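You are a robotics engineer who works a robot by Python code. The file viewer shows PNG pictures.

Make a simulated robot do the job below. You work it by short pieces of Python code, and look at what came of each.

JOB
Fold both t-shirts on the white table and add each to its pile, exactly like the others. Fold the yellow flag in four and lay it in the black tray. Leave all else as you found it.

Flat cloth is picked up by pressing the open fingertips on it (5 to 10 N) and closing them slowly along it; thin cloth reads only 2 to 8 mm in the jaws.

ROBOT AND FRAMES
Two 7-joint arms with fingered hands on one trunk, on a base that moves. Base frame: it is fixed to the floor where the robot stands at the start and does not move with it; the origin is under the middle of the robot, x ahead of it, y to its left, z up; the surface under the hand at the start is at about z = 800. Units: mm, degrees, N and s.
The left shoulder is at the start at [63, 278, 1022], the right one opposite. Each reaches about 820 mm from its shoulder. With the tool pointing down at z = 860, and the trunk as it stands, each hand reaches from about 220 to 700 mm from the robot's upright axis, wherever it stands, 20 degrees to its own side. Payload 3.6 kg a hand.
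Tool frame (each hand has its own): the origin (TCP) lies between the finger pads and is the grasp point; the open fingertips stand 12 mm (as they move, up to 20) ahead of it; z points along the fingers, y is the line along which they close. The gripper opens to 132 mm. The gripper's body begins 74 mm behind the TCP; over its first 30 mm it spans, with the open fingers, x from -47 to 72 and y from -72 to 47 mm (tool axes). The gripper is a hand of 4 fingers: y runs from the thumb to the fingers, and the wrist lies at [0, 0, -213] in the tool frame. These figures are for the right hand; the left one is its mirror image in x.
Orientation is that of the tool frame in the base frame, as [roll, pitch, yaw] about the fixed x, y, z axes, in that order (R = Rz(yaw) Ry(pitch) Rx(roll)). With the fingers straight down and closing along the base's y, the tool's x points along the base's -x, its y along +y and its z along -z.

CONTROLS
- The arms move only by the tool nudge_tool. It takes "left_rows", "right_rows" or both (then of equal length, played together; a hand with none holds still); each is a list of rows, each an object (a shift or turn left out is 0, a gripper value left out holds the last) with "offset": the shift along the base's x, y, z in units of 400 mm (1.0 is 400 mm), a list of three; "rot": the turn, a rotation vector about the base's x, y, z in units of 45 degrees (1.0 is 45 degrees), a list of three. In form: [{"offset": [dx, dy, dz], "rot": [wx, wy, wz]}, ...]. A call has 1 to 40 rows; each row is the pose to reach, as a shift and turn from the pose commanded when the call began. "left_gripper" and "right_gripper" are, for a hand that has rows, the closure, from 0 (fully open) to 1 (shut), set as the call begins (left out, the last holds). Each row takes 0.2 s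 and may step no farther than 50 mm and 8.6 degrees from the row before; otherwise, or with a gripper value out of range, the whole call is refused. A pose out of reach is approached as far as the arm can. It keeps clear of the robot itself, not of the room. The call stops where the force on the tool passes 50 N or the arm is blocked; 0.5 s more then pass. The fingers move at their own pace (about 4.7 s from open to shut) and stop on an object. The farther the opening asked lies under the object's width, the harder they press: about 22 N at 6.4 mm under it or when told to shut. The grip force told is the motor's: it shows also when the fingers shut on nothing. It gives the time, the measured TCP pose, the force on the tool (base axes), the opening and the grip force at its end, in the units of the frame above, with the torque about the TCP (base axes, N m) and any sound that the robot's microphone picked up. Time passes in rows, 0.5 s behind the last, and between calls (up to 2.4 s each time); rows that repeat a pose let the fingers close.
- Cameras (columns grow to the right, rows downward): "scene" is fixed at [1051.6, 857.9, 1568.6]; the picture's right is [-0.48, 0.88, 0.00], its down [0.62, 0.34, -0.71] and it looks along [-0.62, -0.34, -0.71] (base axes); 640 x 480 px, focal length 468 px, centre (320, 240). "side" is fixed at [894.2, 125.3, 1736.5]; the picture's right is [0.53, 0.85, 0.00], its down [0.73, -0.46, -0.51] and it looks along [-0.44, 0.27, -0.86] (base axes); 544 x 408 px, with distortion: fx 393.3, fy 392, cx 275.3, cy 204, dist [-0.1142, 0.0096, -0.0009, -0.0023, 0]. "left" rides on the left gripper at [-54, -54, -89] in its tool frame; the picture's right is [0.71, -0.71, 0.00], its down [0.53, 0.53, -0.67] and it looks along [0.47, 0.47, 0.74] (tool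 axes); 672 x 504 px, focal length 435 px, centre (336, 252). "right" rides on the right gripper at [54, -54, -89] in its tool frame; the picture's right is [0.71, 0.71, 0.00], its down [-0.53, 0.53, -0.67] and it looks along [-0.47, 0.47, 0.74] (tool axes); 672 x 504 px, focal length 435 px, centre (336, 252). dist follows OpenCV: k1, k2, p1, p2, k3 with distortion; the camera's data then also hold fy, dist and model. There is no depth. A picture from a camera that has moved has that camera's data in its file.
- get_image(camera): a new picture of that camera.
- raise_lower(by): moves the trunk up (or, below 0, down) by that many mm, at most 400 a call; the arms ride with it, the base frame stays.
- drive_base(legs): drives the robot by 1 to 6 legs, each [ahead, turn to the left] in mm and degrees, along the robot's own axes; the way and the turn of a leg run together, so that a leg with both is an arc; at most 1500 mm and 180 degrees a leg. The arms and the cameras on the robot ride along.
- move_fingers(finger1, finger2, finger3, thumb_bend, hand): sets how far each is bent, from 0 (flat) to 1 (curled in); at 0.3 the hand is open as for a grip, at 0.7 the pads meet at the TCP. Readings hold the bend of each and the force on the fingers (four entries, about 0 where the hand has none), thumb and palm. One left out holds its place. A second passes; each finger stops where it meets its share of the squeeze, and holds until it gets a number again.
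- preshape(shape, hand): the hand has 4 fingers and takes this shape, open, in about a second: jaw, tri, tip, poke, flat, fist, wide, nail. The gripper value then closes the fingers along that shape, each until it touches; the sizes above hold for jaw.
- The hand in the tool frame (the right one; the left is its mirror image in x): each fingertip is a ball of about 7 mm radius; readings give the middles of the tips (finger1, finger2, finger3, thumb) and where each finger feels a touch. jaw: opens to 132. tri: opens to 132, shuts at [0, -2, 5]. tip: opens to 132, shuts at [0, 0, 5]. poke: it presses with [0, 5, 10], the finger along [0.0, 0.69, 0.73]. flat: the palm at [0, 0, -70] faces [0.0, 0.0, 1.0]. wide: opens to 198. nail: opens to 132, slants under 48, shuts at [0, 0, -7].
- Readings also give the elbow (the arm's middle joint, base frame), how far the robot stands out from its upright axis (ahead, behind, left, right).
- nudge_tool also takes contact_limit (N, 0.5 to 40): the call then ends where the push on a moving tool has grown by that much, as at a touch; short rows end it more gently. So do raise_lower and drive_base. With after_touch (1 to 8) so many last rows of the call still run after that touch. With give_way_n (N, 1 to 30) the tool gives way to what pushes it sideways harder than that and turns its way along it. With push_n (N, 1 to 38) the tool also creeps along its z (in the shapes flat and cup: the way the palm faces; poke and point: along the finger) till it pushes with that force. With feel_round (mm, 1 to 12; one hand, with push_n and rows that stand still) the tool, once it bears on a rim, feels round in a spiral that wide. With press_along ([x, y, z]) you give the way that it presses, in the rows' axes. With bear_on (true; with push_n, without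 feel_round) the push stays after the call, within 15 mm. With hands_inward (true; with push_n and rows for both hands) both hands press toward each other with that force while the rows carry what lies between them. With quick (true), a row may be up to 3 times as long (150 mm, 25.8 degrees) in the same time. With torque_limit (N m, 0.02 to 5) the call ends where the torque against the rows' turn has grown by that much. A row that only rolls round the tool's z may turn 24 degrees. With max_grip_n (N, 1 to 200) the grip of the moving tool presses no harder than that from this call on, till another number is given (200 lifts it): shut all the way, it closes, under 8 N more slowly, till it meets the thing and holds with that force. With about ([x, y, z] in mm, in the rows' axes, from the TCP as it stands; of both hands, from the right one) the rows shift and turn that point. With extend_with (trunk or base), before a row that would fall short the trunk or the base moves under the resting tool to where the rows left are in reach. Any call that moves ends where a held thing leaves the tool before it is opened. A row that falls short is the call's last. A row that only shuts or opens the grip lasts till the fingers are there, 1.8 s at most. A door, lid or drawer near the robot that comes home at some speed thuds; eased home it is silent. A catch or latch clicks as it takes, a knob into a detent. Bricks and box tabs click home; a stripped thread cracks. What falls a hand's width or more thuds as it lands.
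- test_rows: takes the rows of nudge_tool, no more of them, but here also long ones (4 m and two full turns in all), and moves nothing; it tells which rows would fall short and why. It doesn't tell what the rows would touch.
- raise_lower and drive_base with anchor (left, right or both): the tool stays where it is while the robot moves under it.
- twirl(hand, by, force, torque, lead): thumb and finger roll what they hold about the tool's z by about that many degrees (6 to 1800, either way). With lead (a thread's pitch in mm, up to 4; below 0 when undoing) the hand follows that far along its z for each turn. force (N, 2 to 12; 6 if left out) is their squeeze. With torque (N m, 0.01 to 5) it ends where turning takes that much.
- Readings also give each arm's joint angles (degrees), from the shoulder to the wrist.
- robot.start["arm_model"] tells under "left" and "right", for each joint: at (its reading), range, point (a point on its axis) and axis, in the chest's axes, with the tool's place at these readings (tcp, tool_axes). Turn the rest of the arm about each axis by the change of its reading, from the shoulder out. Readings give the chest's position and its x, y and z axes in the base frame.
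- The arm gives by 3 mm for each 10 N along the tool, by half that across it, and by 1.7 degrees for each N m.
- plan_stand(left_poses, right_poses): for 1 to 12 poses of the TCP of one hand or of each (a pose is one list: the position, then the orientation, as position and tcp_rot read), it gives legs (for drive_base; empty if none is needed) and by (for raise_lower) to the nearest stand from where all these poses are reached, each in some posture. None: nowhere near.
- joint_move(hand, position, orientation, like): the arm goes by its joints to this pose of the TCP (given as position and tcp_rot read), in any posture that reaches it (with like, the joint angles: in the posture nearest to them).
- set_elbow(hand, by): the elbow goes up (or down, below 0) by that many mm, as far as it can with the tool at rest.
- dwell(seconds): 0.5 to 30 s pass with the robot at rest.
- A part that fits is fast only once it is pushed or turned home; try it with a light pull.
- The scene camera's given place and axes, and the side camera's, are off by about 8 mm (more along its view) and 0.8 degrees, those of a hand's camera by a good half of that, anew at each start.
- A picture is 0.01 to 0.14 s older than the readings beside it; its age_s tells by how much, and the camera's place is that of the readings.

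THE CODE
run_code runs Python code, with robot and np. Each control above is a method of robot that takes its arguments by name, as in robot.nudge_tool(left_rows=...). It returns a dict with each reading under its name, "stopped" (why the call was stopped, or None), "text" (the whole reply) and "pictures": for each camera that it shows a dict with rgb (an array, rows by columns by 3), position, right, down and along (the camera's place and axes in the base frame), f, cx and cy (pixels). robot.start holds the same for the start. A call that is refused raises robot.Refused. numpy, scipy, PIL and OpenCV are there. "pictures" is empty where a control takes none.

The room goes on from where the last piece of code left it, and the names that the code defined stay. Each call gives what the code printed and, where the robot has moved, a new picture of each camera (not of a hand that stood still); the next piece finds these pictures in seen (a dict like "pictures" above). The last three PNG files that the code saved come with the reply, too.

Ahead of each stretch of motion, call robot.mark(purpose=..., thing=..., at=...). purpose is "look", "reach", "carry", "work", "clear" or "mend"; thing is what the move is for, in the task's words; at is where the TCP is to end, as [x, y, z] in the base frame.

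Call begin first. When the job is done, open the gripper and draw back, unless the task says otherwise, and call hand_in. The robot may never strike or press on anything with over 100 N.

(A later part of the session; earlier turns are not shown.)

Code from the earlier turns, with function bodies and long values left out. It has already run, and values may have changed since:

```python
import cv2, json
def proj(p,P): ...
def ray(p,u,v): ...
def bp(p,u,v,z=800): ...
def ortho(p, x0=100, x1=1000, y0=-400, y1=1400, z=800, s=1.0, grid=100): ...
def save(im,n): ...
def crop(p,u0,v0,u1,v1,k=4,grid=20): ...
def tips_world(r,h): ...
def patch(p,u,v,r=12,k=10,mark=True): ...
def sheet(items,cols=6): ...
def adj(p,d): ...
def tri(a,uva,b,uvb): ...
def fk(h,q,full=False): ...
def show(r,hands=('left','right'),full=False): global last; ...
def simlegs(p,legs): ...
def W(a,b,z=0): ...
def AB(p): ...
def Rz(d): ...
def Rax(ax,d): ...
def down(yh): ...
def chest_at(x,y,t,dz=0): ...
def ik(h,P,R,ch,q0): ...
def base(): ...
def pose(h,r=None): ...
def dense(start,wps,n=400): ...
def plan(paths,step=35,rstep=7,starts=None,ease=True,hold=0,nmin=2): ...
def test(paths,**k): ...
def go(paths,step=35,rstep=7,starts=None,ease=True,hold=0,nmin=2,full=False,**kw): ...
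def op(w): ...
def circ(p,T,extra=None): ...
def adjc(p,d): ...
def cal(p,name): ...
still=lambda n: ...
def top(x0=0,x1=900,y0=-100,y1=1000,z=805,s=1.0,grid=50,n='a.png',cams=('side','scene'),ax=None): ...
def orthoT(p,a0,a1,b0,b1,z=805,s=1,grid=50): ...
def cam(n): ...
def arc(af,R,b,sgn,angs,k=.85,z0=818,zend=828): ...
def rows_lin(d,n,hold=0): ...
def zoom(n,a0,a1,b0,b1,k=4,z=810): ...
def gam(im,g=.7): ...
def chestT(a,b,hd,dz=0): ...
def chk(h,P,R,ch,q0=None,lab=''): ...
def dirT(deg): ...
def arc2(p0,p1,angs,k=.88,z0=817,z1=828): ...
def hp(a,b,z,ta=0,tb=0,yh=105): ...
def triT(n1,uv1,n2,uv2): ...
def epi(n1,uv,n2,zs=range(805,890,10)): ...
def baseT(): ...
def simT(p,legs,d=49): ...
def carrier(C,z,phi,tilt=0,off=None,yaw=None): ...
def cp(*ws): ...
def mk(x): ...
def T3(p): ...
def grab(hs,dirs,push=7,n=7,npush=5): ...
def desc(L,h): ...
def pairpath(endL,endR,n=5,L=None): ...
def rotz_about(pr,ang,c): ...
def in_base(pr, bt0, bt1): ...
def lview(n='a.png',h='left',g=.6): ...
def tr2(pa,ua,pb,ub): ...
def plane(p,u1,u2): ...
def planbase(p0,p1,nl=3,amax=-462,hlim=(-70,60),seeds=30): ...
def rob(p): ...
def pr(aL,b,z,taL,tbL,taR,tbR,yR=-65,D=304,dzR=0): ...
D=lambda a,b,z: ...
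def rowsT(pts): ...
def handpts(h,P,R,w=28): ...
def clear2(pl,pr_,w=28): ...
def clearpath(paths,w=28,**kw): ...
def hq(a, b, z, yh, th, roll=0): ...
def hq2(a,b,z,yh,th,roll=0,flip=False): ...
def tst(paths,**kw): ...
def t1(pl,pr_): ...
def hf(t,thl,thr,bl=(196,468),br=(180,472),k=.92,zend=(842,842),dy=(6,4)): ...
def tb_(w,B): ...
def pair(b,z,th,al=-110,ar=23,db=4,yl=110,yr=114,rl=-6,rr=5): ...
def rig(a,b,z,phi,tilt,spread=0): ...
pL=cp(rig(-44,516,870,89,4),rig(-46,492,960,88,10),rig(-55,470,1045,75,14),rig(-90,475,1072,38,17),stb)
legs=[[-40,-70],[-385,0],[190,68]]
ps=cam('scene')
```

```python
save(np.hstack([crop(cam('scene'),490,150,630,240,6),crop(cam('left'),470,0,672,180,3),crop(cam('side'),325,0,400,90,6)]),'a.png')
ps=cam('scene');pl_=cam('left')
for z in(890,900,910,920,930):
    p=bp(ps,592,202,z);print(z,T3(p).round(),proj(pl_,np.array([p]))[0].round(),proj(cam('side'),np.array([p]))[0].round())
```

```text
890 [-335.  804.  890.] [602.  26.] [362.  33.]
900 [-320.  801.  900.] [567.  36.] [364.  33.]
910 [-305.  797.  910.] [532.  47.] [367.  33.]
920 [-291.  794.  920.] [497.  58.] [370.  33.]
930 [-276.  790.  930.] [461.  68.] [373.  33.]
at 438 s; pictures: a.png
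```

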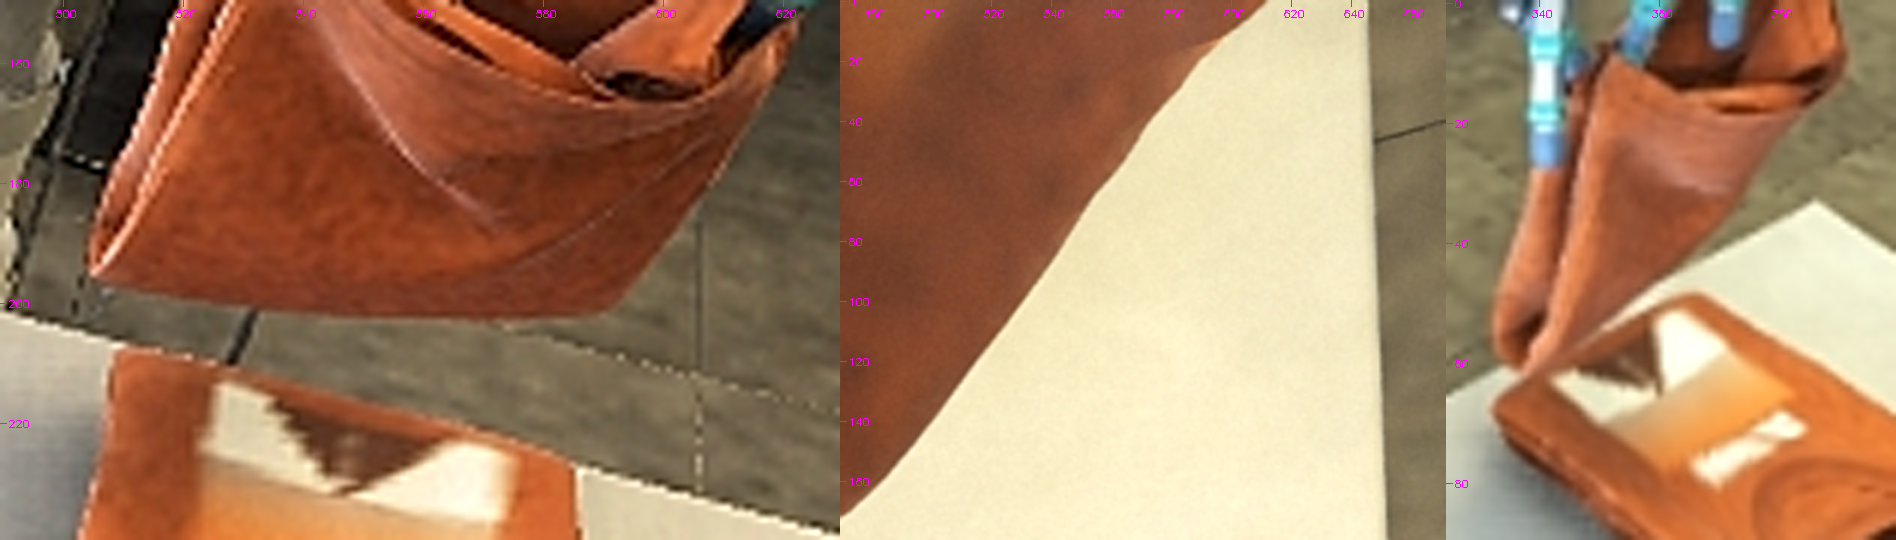

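```python
pP=cp(rig(-273,724,1045,-8,15),rig(-275,727,1012,-10,14),rig(-250,728,990,-9,12))
s=tst(pP,step=16,rstep=4);print(s)
if s=='OK':
    robot.mark(purpose='carry',thing='orange t-shirt',at=W(-138,731,866).tolist())
    r=go(pP,step=16,rstep=4)
    save(np.hstack([crop(cam('scene'),470,120,640,310,4),cv2.resize(crop(cam('side'),310,10,430,120,7),(829,760))]),'a.png')
```

```text
OK
t 439.8 stopped None base [-200.3, 728.8, 32.3] chest [-190.0, 734.1, 1091.7]
  left [138.5, 1014.7, 989.4] [168.3, 9.4, 101.5] F [3.1, 5.5, -2.0] w 0.0 gf 21.6
  right [129.4, 886.8, 990.5] [168.6, -1.0, 107.3] F [-1.7, 0.1, -0.9] w 6.6 gf 22.2
  >> ["left joints allow a turn about the tool's z of: [50.0, -350.0]", "right joints allow a turn about the tool's z of: [60.0, -280.0]"]
at 440 s; pictures: scene, right, left, side, a.png
```

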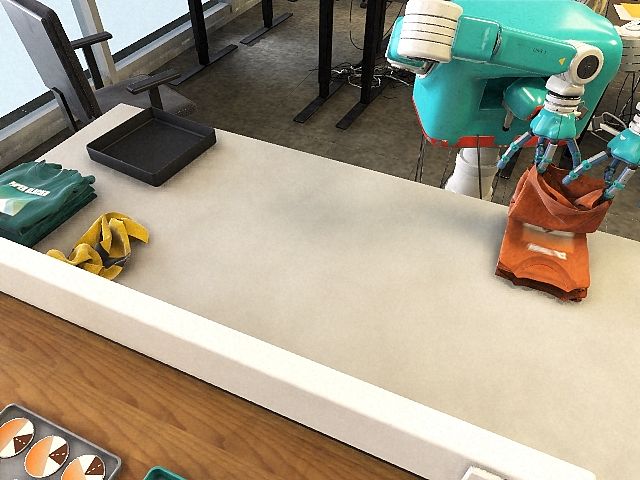

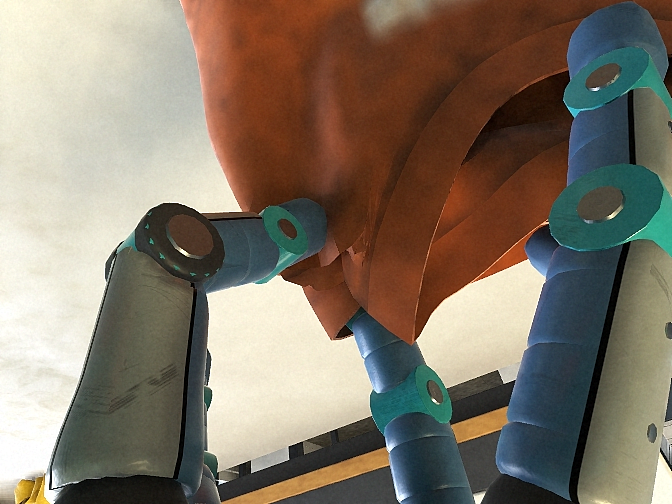

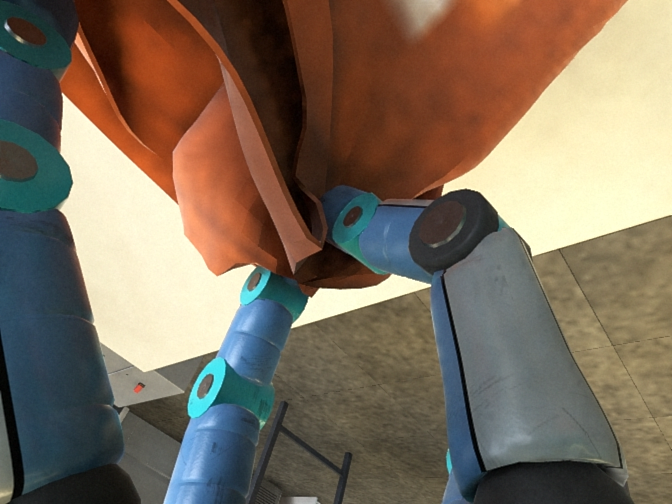

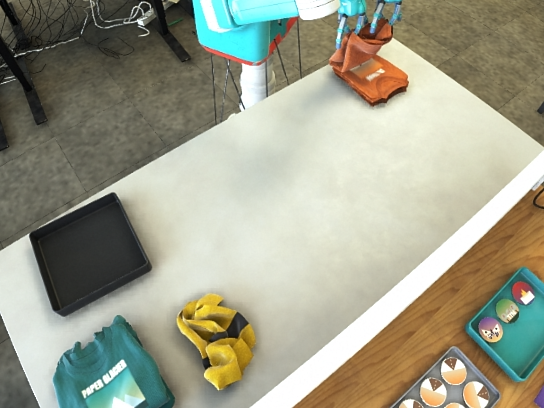

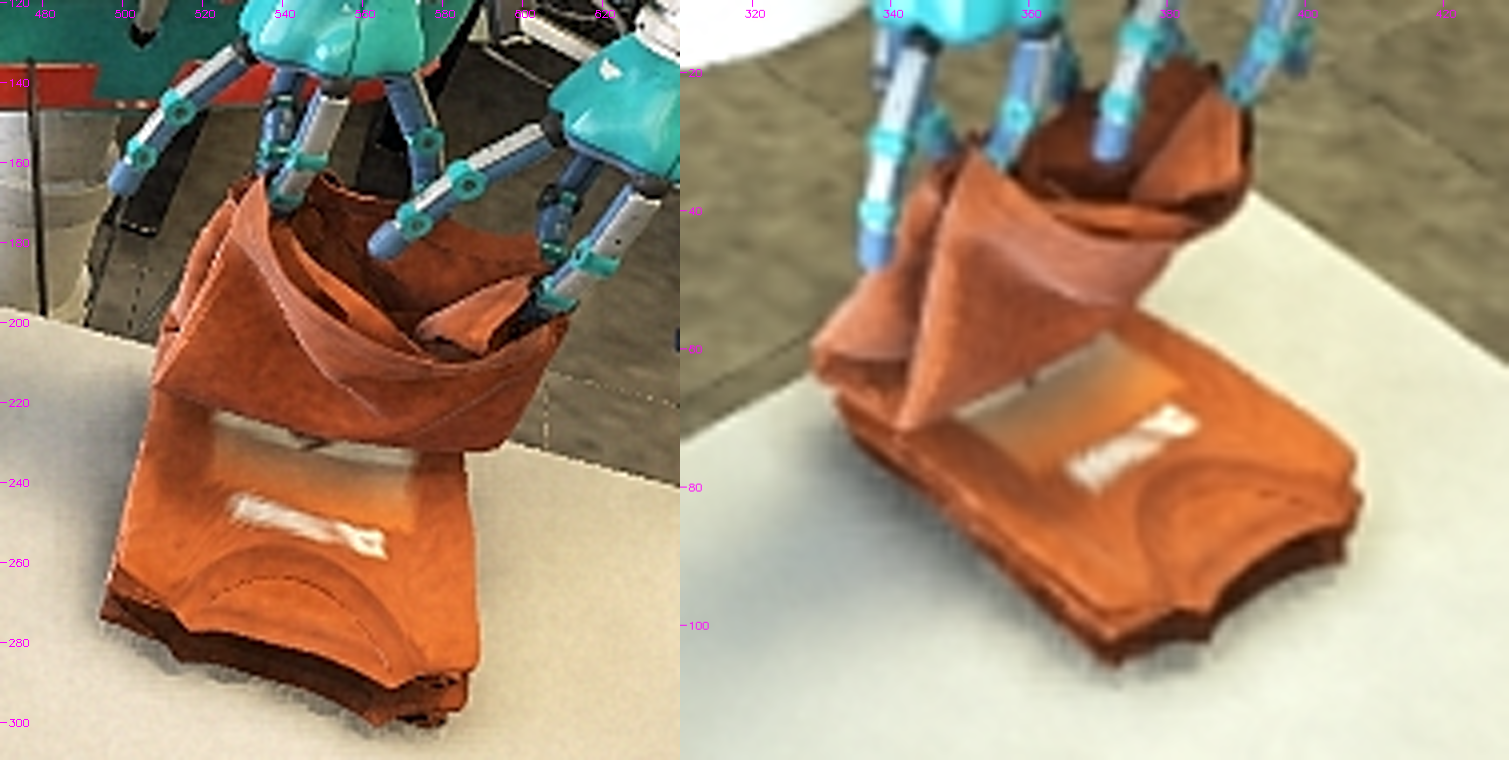

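```python
pQ=cp(rig(-198,730,952,-5,8),rig(-156,731,906,0,3),rig(-136,731,868,1.5,0))
s=tst(pQ,step=16,rstep=4);print(s)
if s=='OK':
    r=go(pQ,step=16,rstep=4)
    save(np.hstack([crop(cam('scene'),470,150,640,320,4),cv2.resize(crop(cam('side'),310,20,430,130,7),(742,680))]),'a.png')
    ims=[orthoT(cam(c),-360,-40,590,880,855,2.0,20) for c in('side','scene')]
    save(np.hstack(ims),'b.png')
```

```text
OK
t 443.2 stopped None base [-200.3, 728.8, 32.3] chest [-190.1, 734.0, 1090.4]
  left [238.1, 1027.8, 867.4] [179.6, 5.9, 112.9] F [2.6, 4.8, -1.3] w 0.0 gf 22.0
  right [253.4, 900.9, 868.7] [179.7, -4.9, 117.3] F [-2.1, 0.1, 1.0] w 6.6 gf 21.7
  >> ["left joints allow a turn about the tool's z of: [40.0, -310.0]", "right joints allow a turn about the tool's z of: [100.0, -240.0]"]
at 444 s; pictures: scene, right, left, side, a.png, b.png
```

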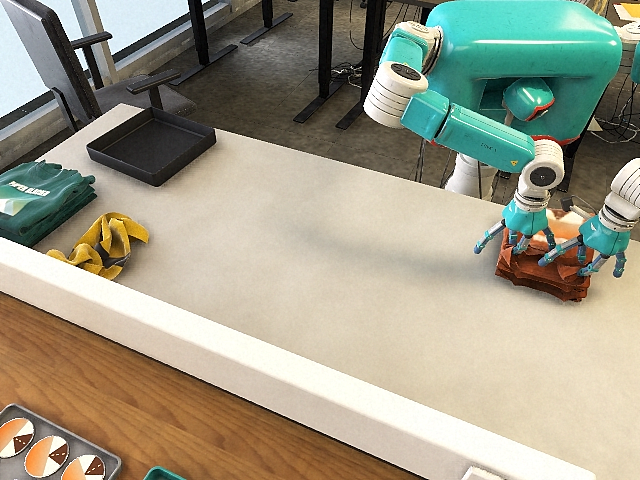

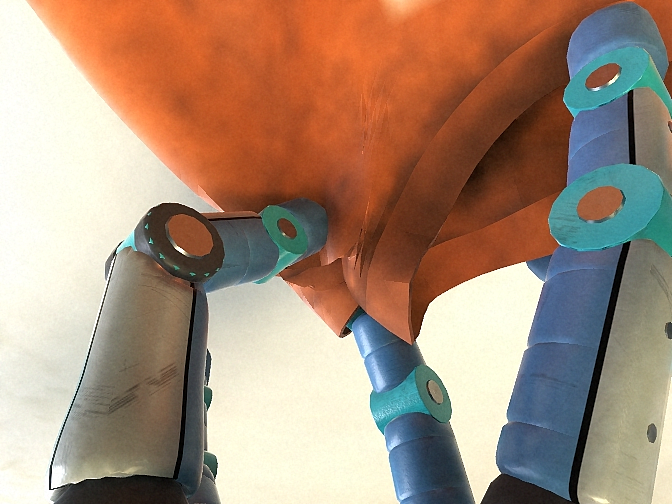

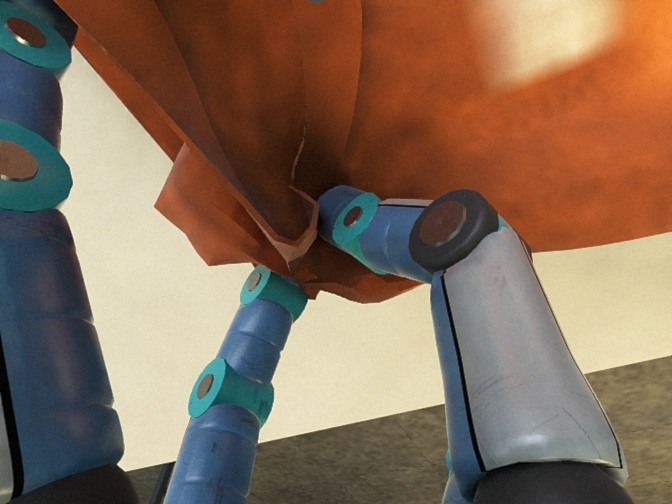

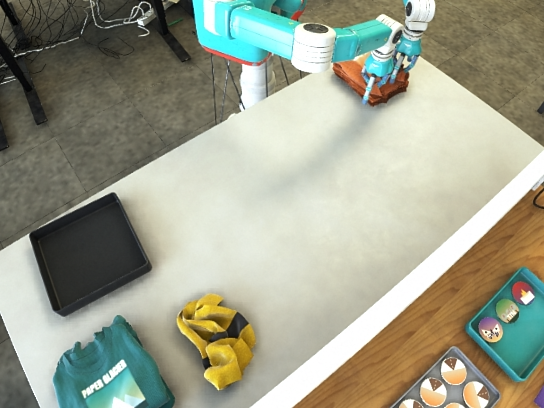

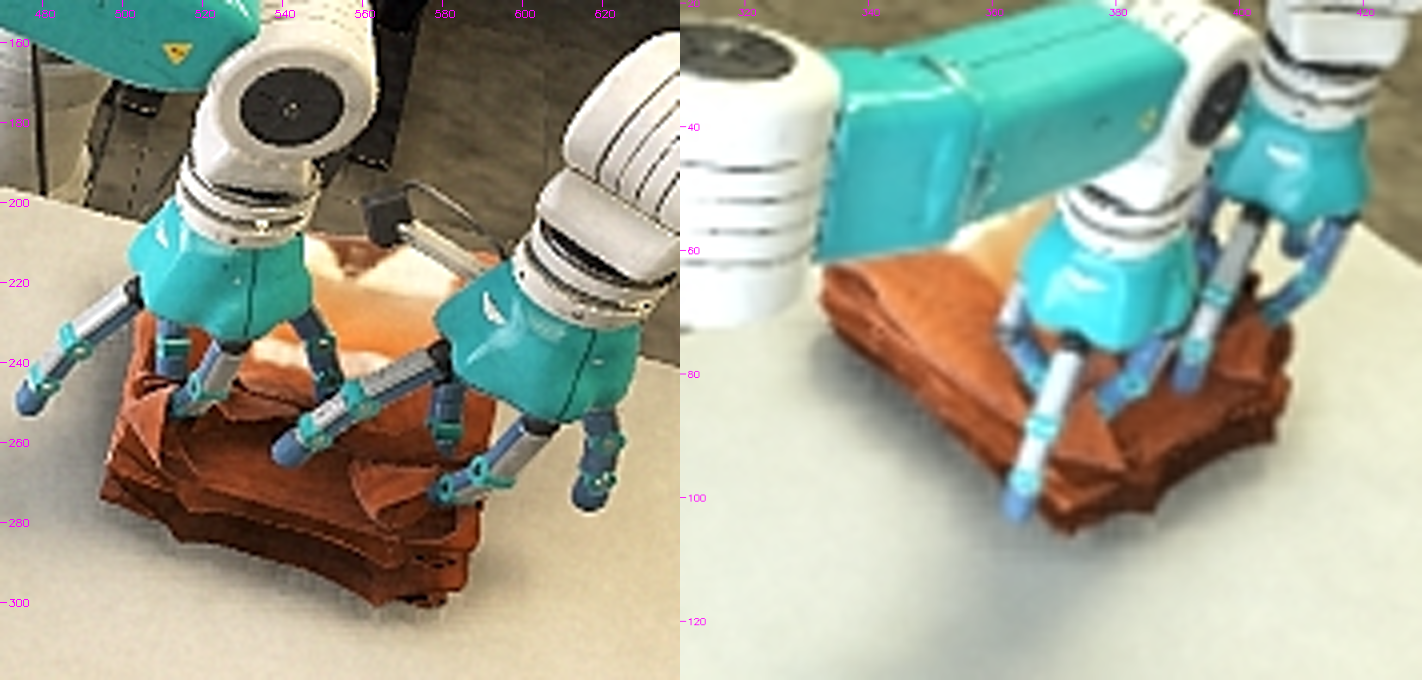

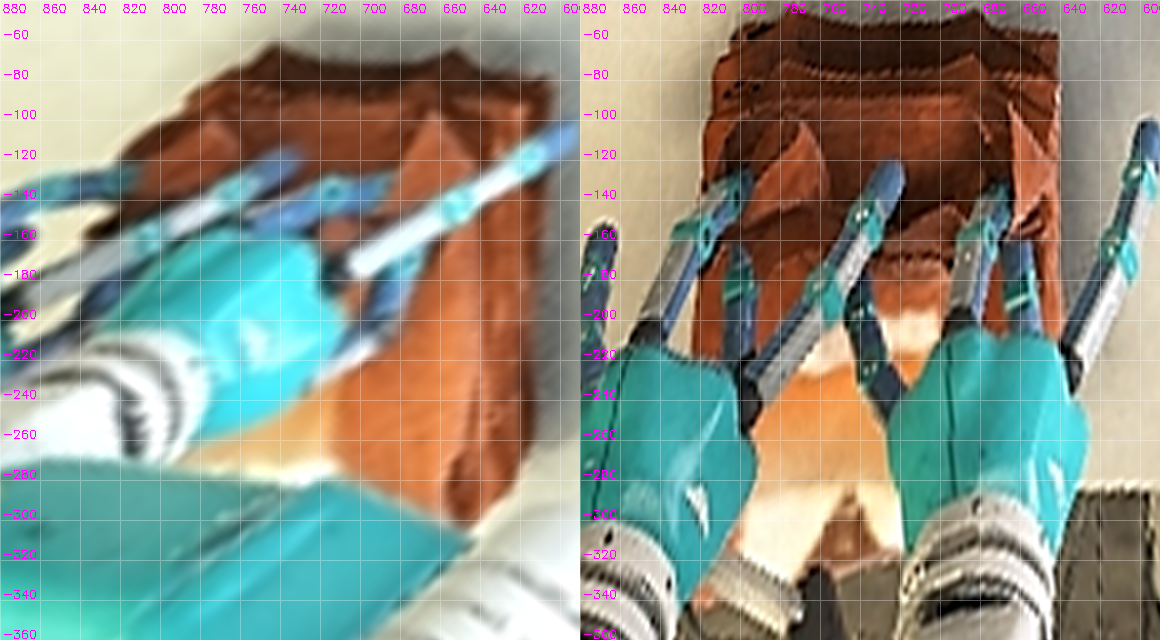

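```python
robot.mark(purpose='clear',thing='orange t-shirt',at=W(-60,731,930).tolist())
pR=cp(rig(-128,731,870,1.5,0),rig(-120,731,873,1.5,0),rig(-113,731,876,1.5,0))
r=go(pR,step=4,rstep=4,left_gripper=op(48),right_gripper=op(48),hold=1)
pS=cp(rig(-85,731,877,1.5,4),rig(-58,731,880,1.5,8),rig(-45,722,915,1.5,14))
s=tst(pS,step=14,rstep=4);print(s)
if s=='OK':
    r=go(pS,step=14,rstep=4)
    save(np.hstack([crop(cam('scene'),470,150,640,320,4),cv2.resize(crop(cam('side'),310,20,430,130,7),(742,680))]),'a.png')
```

```text
t 445.5 stopped None base [-200.3, 728.8, 32.3] chest [-189.8, 734.2, 1090.4]
  left [262.5, 1028.8, 875.0] [-179.7, 6.0, 113.3] F [3.2, 5.2, -2.6] w 49.2 gf 0.1
  right [277.3, 902.8, 876.5] [179.8, -4.9, 117.4] F [-2.0, 0.2, -0.5] w 48.3 gf 0.0
  >> ["left joints allow a turn about the tool's z of: [30.0, -310.0]", "right joints allow a turn about the tool's z of: [130.0, -240.0]"]
OK
t 447.7 stopped None base [-200.3, 728.8, 32.3] chest [-190.2, 734.1, 1092.7]
  left [330.5, 1026.6, 913.9] [166.2, 9.8, 111.6] F [2.7, 5.9, -1.6] w 48.9 gf 0.0
  right [344.8, 899.6, 915.5] [166.7, -0.1, 117.8] F [-1.8, 0.1, -1.0] w 48.0 gf 0.0
  >> ["left joints allow a turn about the tool's z of: [30.0, -310.0]", "right joints allow a turn about the tool's z of: [100.0, -240.0]"]
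at 448 s; pictures: scene, right, left, side, a.png
```

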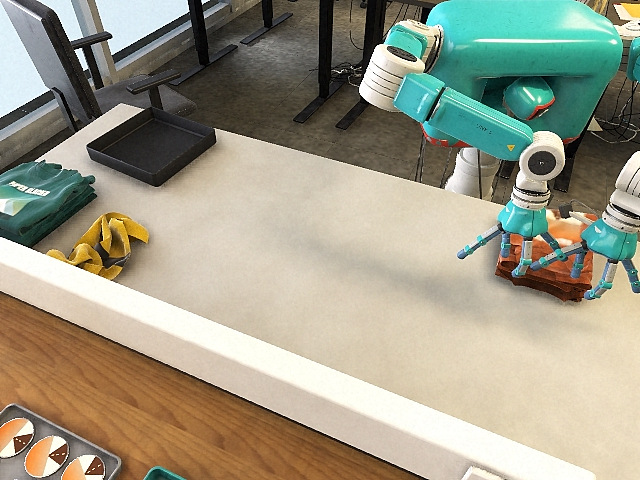

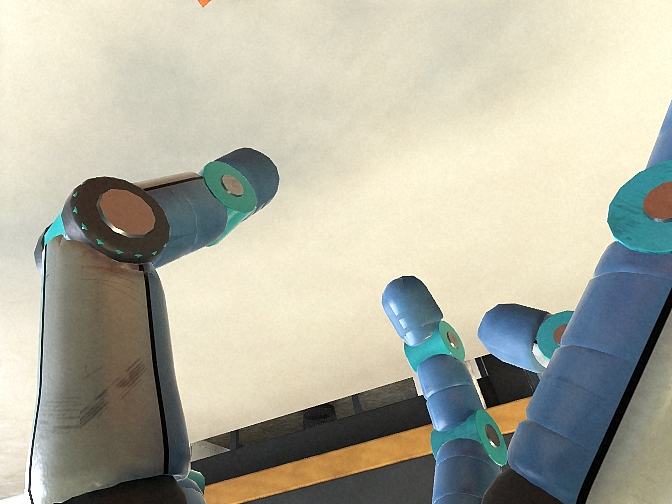

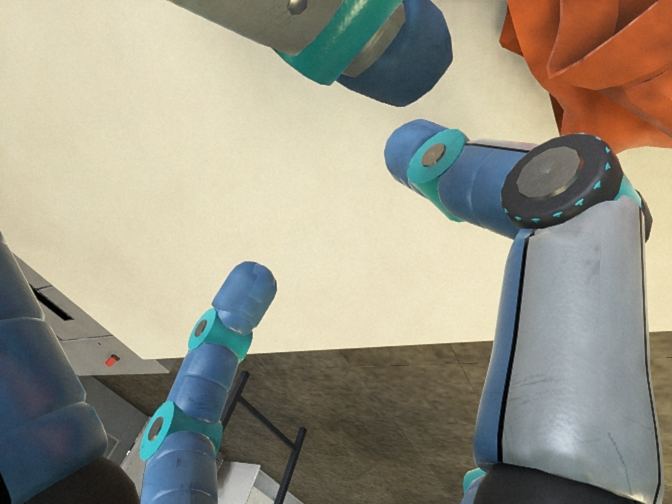

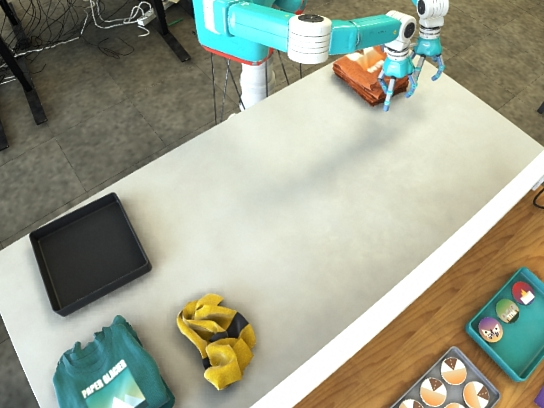

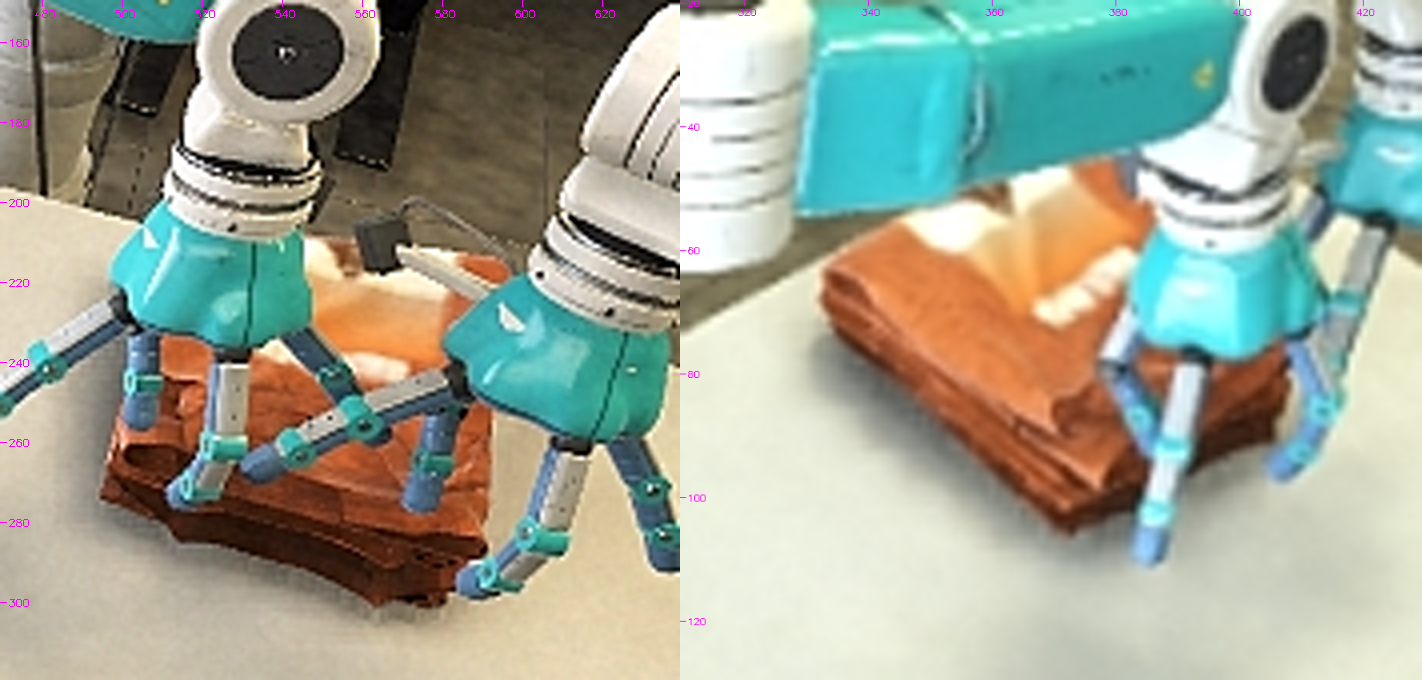

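```python
save(np.hstack([crop(cam('side'),160,280,275,400,8),cv2.resize(crop(cam('scene'),35,195,165,295,8),(1248,960))[:, :900]]),'a.png')
ims=[orthoT(cam(c),-370,370,-580,20,z,1.2,50) for c,z in(('side',849),('scene',849))]
save(np.hstack(ims),'b.png')
print([triT('scene',a,'side',b) for a,b in(((87,146),(63,314)),((151,107),(29,233)),((215,129),(115,193)),((155,175),(151,268)))])
```

```text
[(array([ -52.7, -415.8,  858.3]), np.float64(10.3)), (array([-314.5, -412.7,  844.3]), np.float64(2.1)), (array([-282.6, -167.7,  848.9]), np.float64(3.3)), (array([ -37.5, -191.2,  844.2]), np.float64(14.2))]
at 448 s; pictures: a.png, b.png
```

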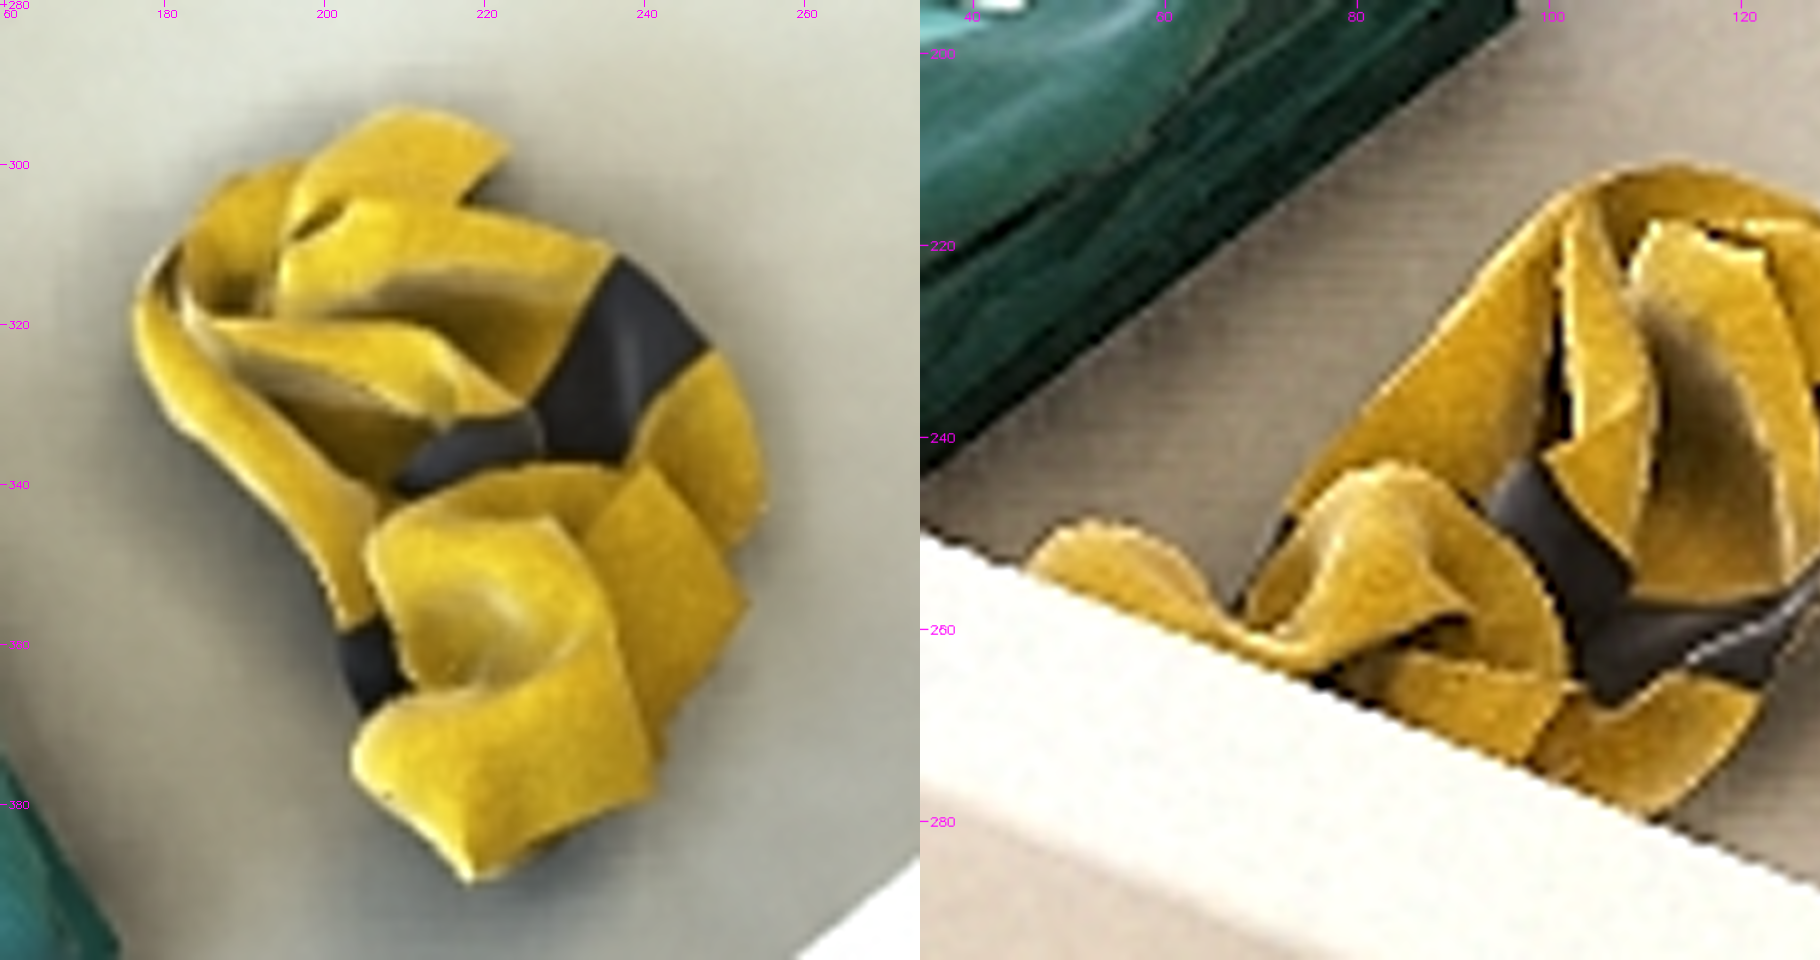

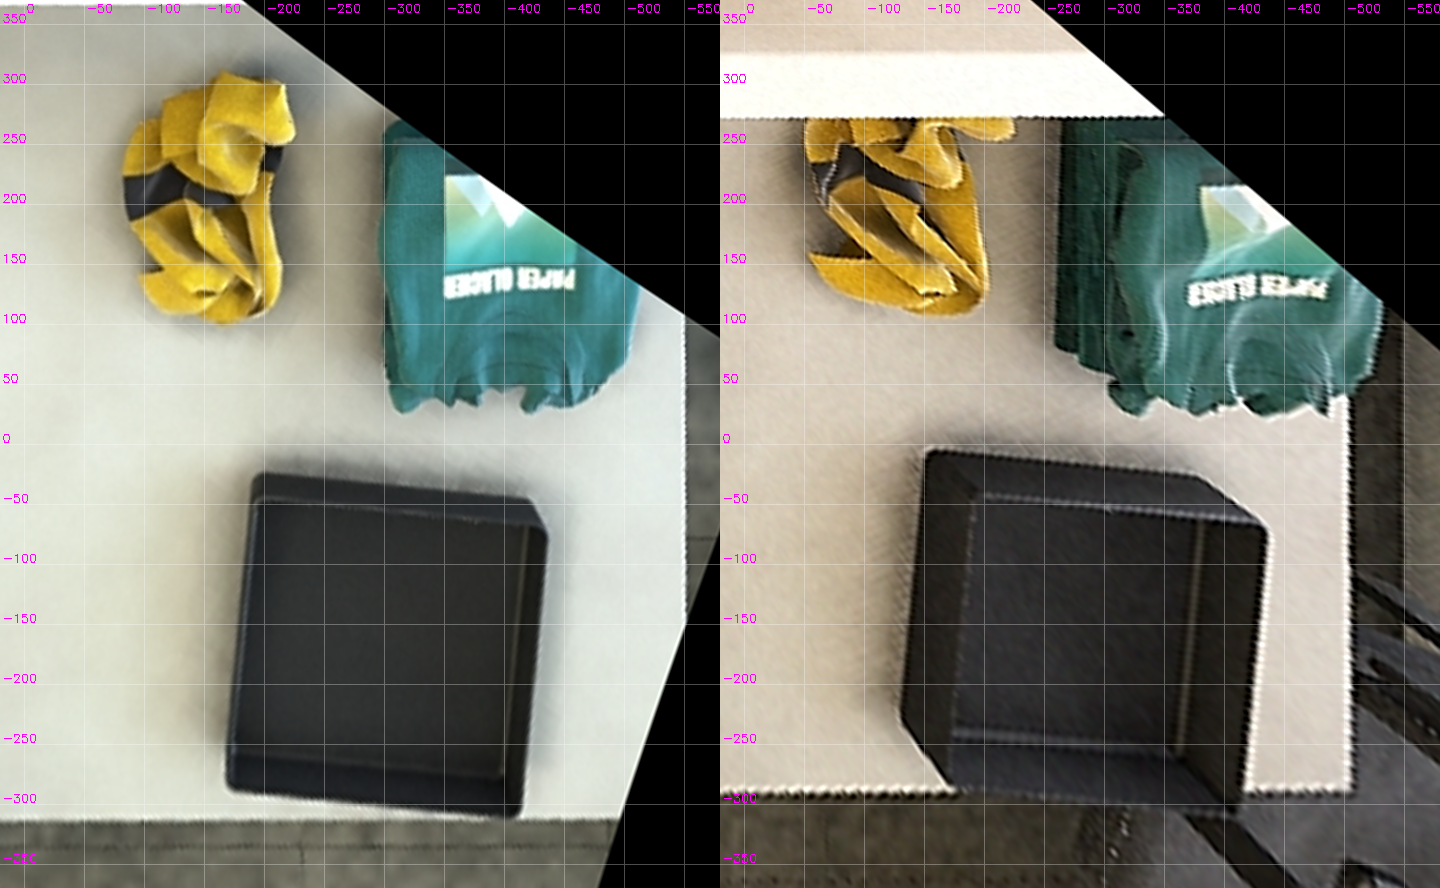

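```python
print(triT('scene',(148,241),'side',(223,298)))
B0=baseT();B1=(-490,130,6)
gL=in_base(hp(-90,370,985,0,0,60),B1,B0);gR=in_base(hp(-20,-70,960,0,-8,60),B1,B0);print(T3(gL[0]),T3(gR[0]))
paths={'left':[hq(-110,840,965,40,10,-5),gL],'right':[hq(-50,600,950,45,10,3),gR]}
print(clearpath(paths,w=30));s=tst(paths);print(s)
if s=='OK':
    robot.mark(purpose='clear',thing='orange t-shirt',at=gR[0].tolist())
    r=go(paths,left_gripper=op(44),right_gripper=op(44))
    save(np.hstack([crop(cam('scene'),480,180,610,315,6),cv2.resize(crop(cam('side'),320,30,420,115,9),(953,810))]),'a.png')
planbase(baseT(),B1,3,amax=-485,hlim=(-95,45),seeds=10)
```

```text
(array([124.2, -91.9, 805.6]), np.float64(3.2))
[-315.9  904.8  985. ] [-91.5 519.9 960. ]
[22, 49, 72, 95, 124, 155, 188, 222, 254, 282, 295]
OK
t 450.3 stopped None base [-200.3, 728.8, 32.3] chest [-189.9, 733.9, 1091.8]
  left [52.3, 1121.9, 985.3] [179.9, 0.2, 176.2] F [1.6, 2.7, -1.1] w 43.2 gf 0.2
  right [309.4, 757.8, 959.8] [176.3, 6.6, 176.4] F [-0.8, 0.0, -0.4] w 44.4 gf 0.1
  >> ["left joints allow a turn about the tool's z of: [110.0, -260.0]", "right joints allow a turn about the tool's z of: [160.0, -180.0]"]
1154 [[-95.0, -87.0], [428.0, -21.0], [80.0, 86.0]] [[-666.0, 625.0, -60.0], [-505.0, 231.0, -81.0], [-488.0, 133.0, 5.0]]
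1154 [[-95.0, -87.0], [428.0, -21.0], [80.0, 86.0]] [[-666.0, 625.0, -60.0], [-505.0, 231.0, -81.0], [-488.0, 133.0, 5.0]]
1154 [[-95.0, -87.0], [428.0, -21.0], [80.0, 86.0]] [[-666.0, 625.0, -60.0], [-505.0, 231.0, -81.0], [-488.0, 133.0, 5.0]]
1154 [[-95.0, -87.0], [428.0, -21.0], [80.0, 86.0]] [[-666.0, 625.0, -60.0], [-505.0, 231.0, -81.0], [-488.0, 133.0, 5.0]]
at 450 s; pictures: scene, right, left, side, a.png
```

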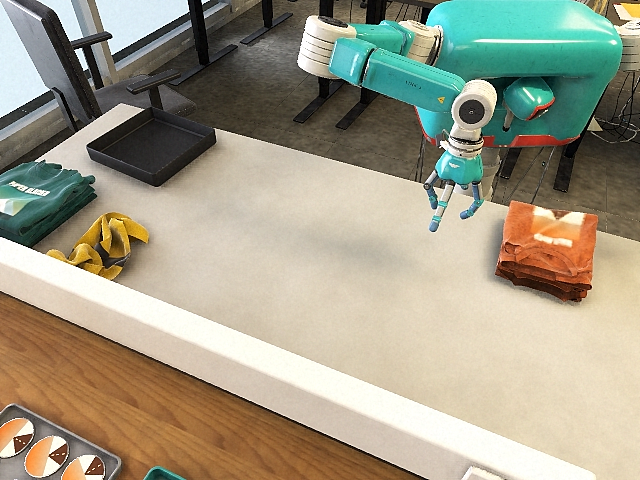

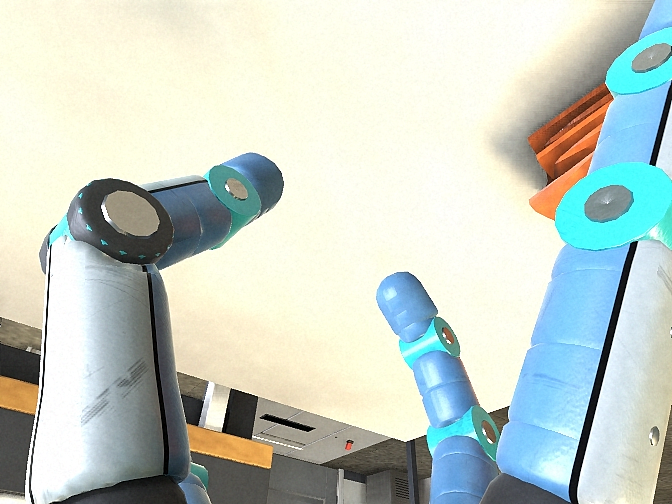

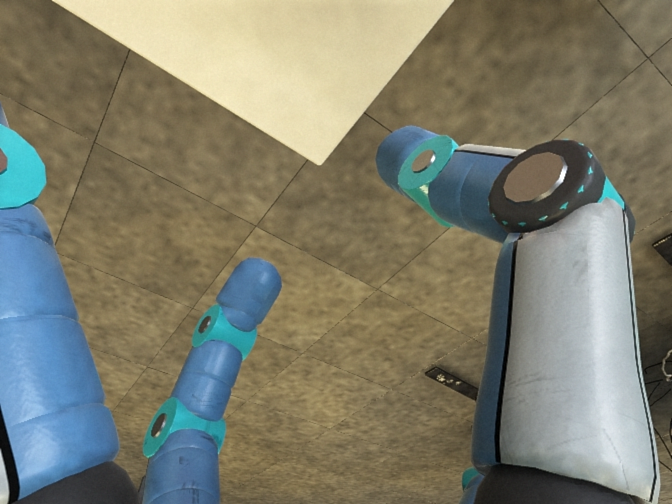

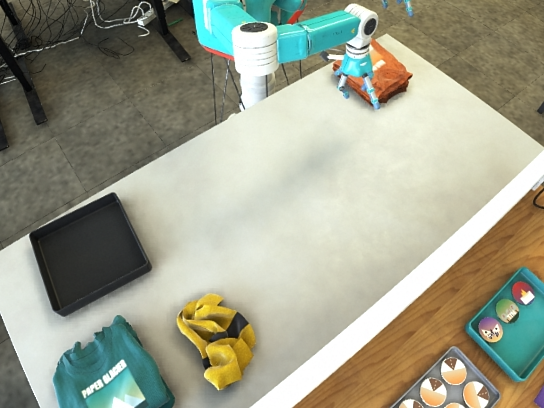

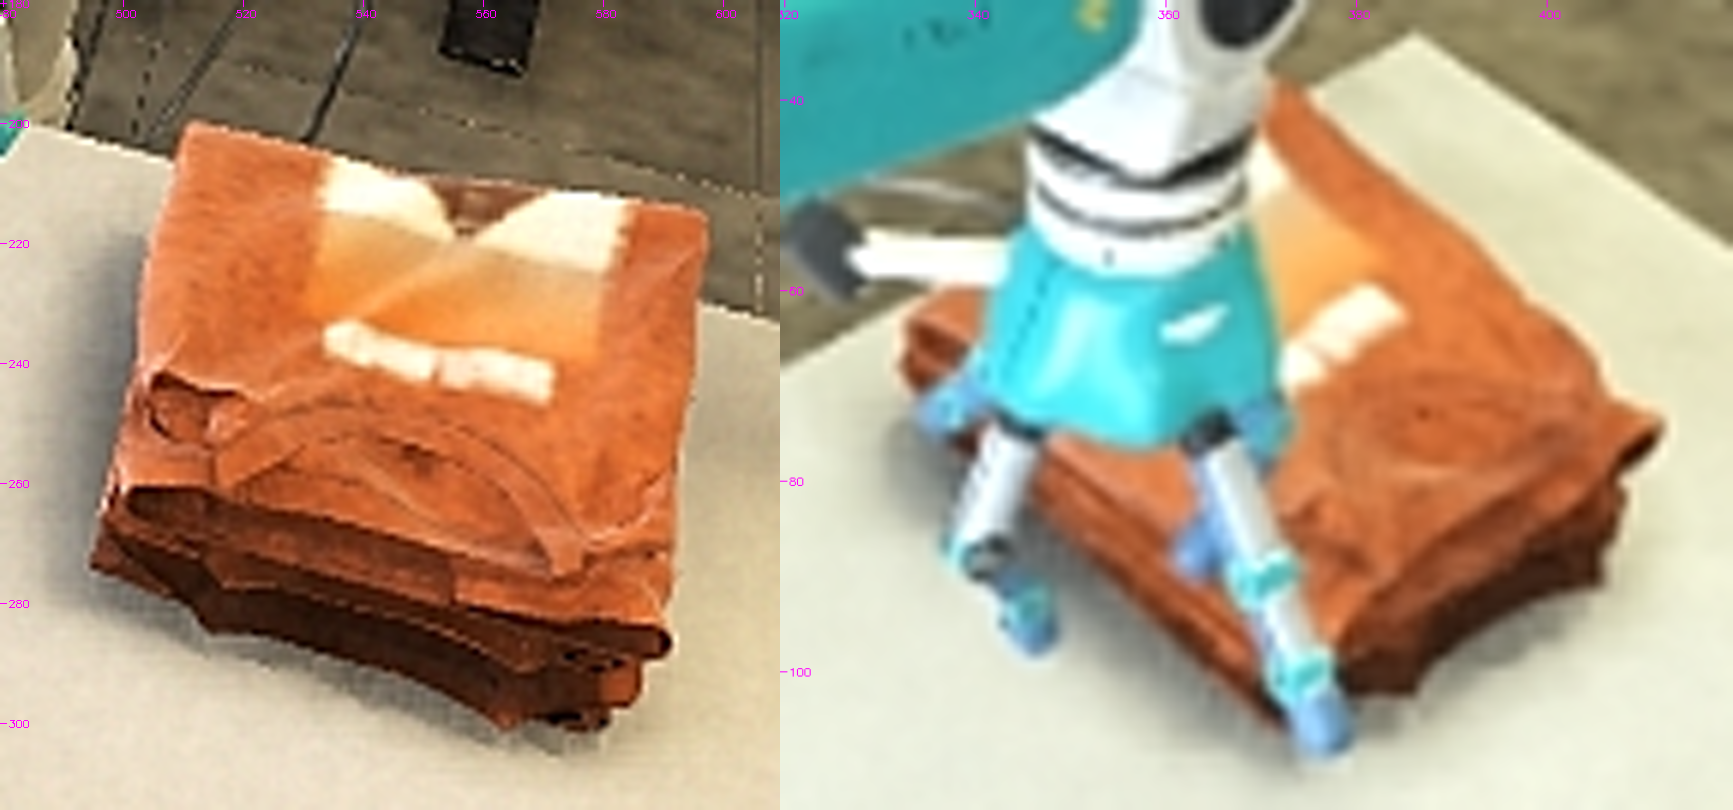

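```python
best=None
for L1 in range(-160,-90,10):
  for L2 in range(380,500,10):
    for L3 in range(80,170,10):
      for T2 in(-26,-22,-18,-14):
        legs=[[L1,-87],[L2,T2],[L3,66-T2]];p1=simT(baseT(),legs[:2]);p=simT(p1,legs[2:])
        c=np.hypot(p[0]+495,p[1]-130)+max(0,p1[0]+535)+.02*(L2+L3-L1)
        if best is None or c<best[0]: best=(c,legs,p1.round(),p.round())
print(best)
robot.mark(purpose='reach',thing='yellow flag',at=W(124,-100,816).tolist())
r=show(robot.drive_base(legs=best[1]));print(baseT(),[T3(pose(h)[0]) for h in('left','right')])
save(cv2.resize(cam('right')['rgb'],None,fx=2,fy=2,interpolation=cv2.INTER_CUBIC),'a.png')
```

```text
(np.float64(14.907200911305758), [[-120, -87], [390, -26], [150, 92]], array([-552.,  269.,  -86.]), array([-494.,  129.,    6.]))
t 460.5 stopped None base [-48.8, 301.6, 9.8] chest [-39.3, 304.8, 1091.9]
  left [332.6, 570.7, 986.2] [-179.9, -0.2, 153.7] F [2.3, 1.8, -1.4] w 43.2 gf 0.1
  right [432.2, 136.0, 960.3] [176.3, 6.6, 153.7] F [-1.1, 0.3, -0.4] w 44.4 gf 0.1
[-489.1   97.5    4.7] [array([-85.3, 331.6, 986.2]), array([ -24.7, -110.2,  960.3])]
at 461 s; pictures: scene, right, left, side, a.png
```

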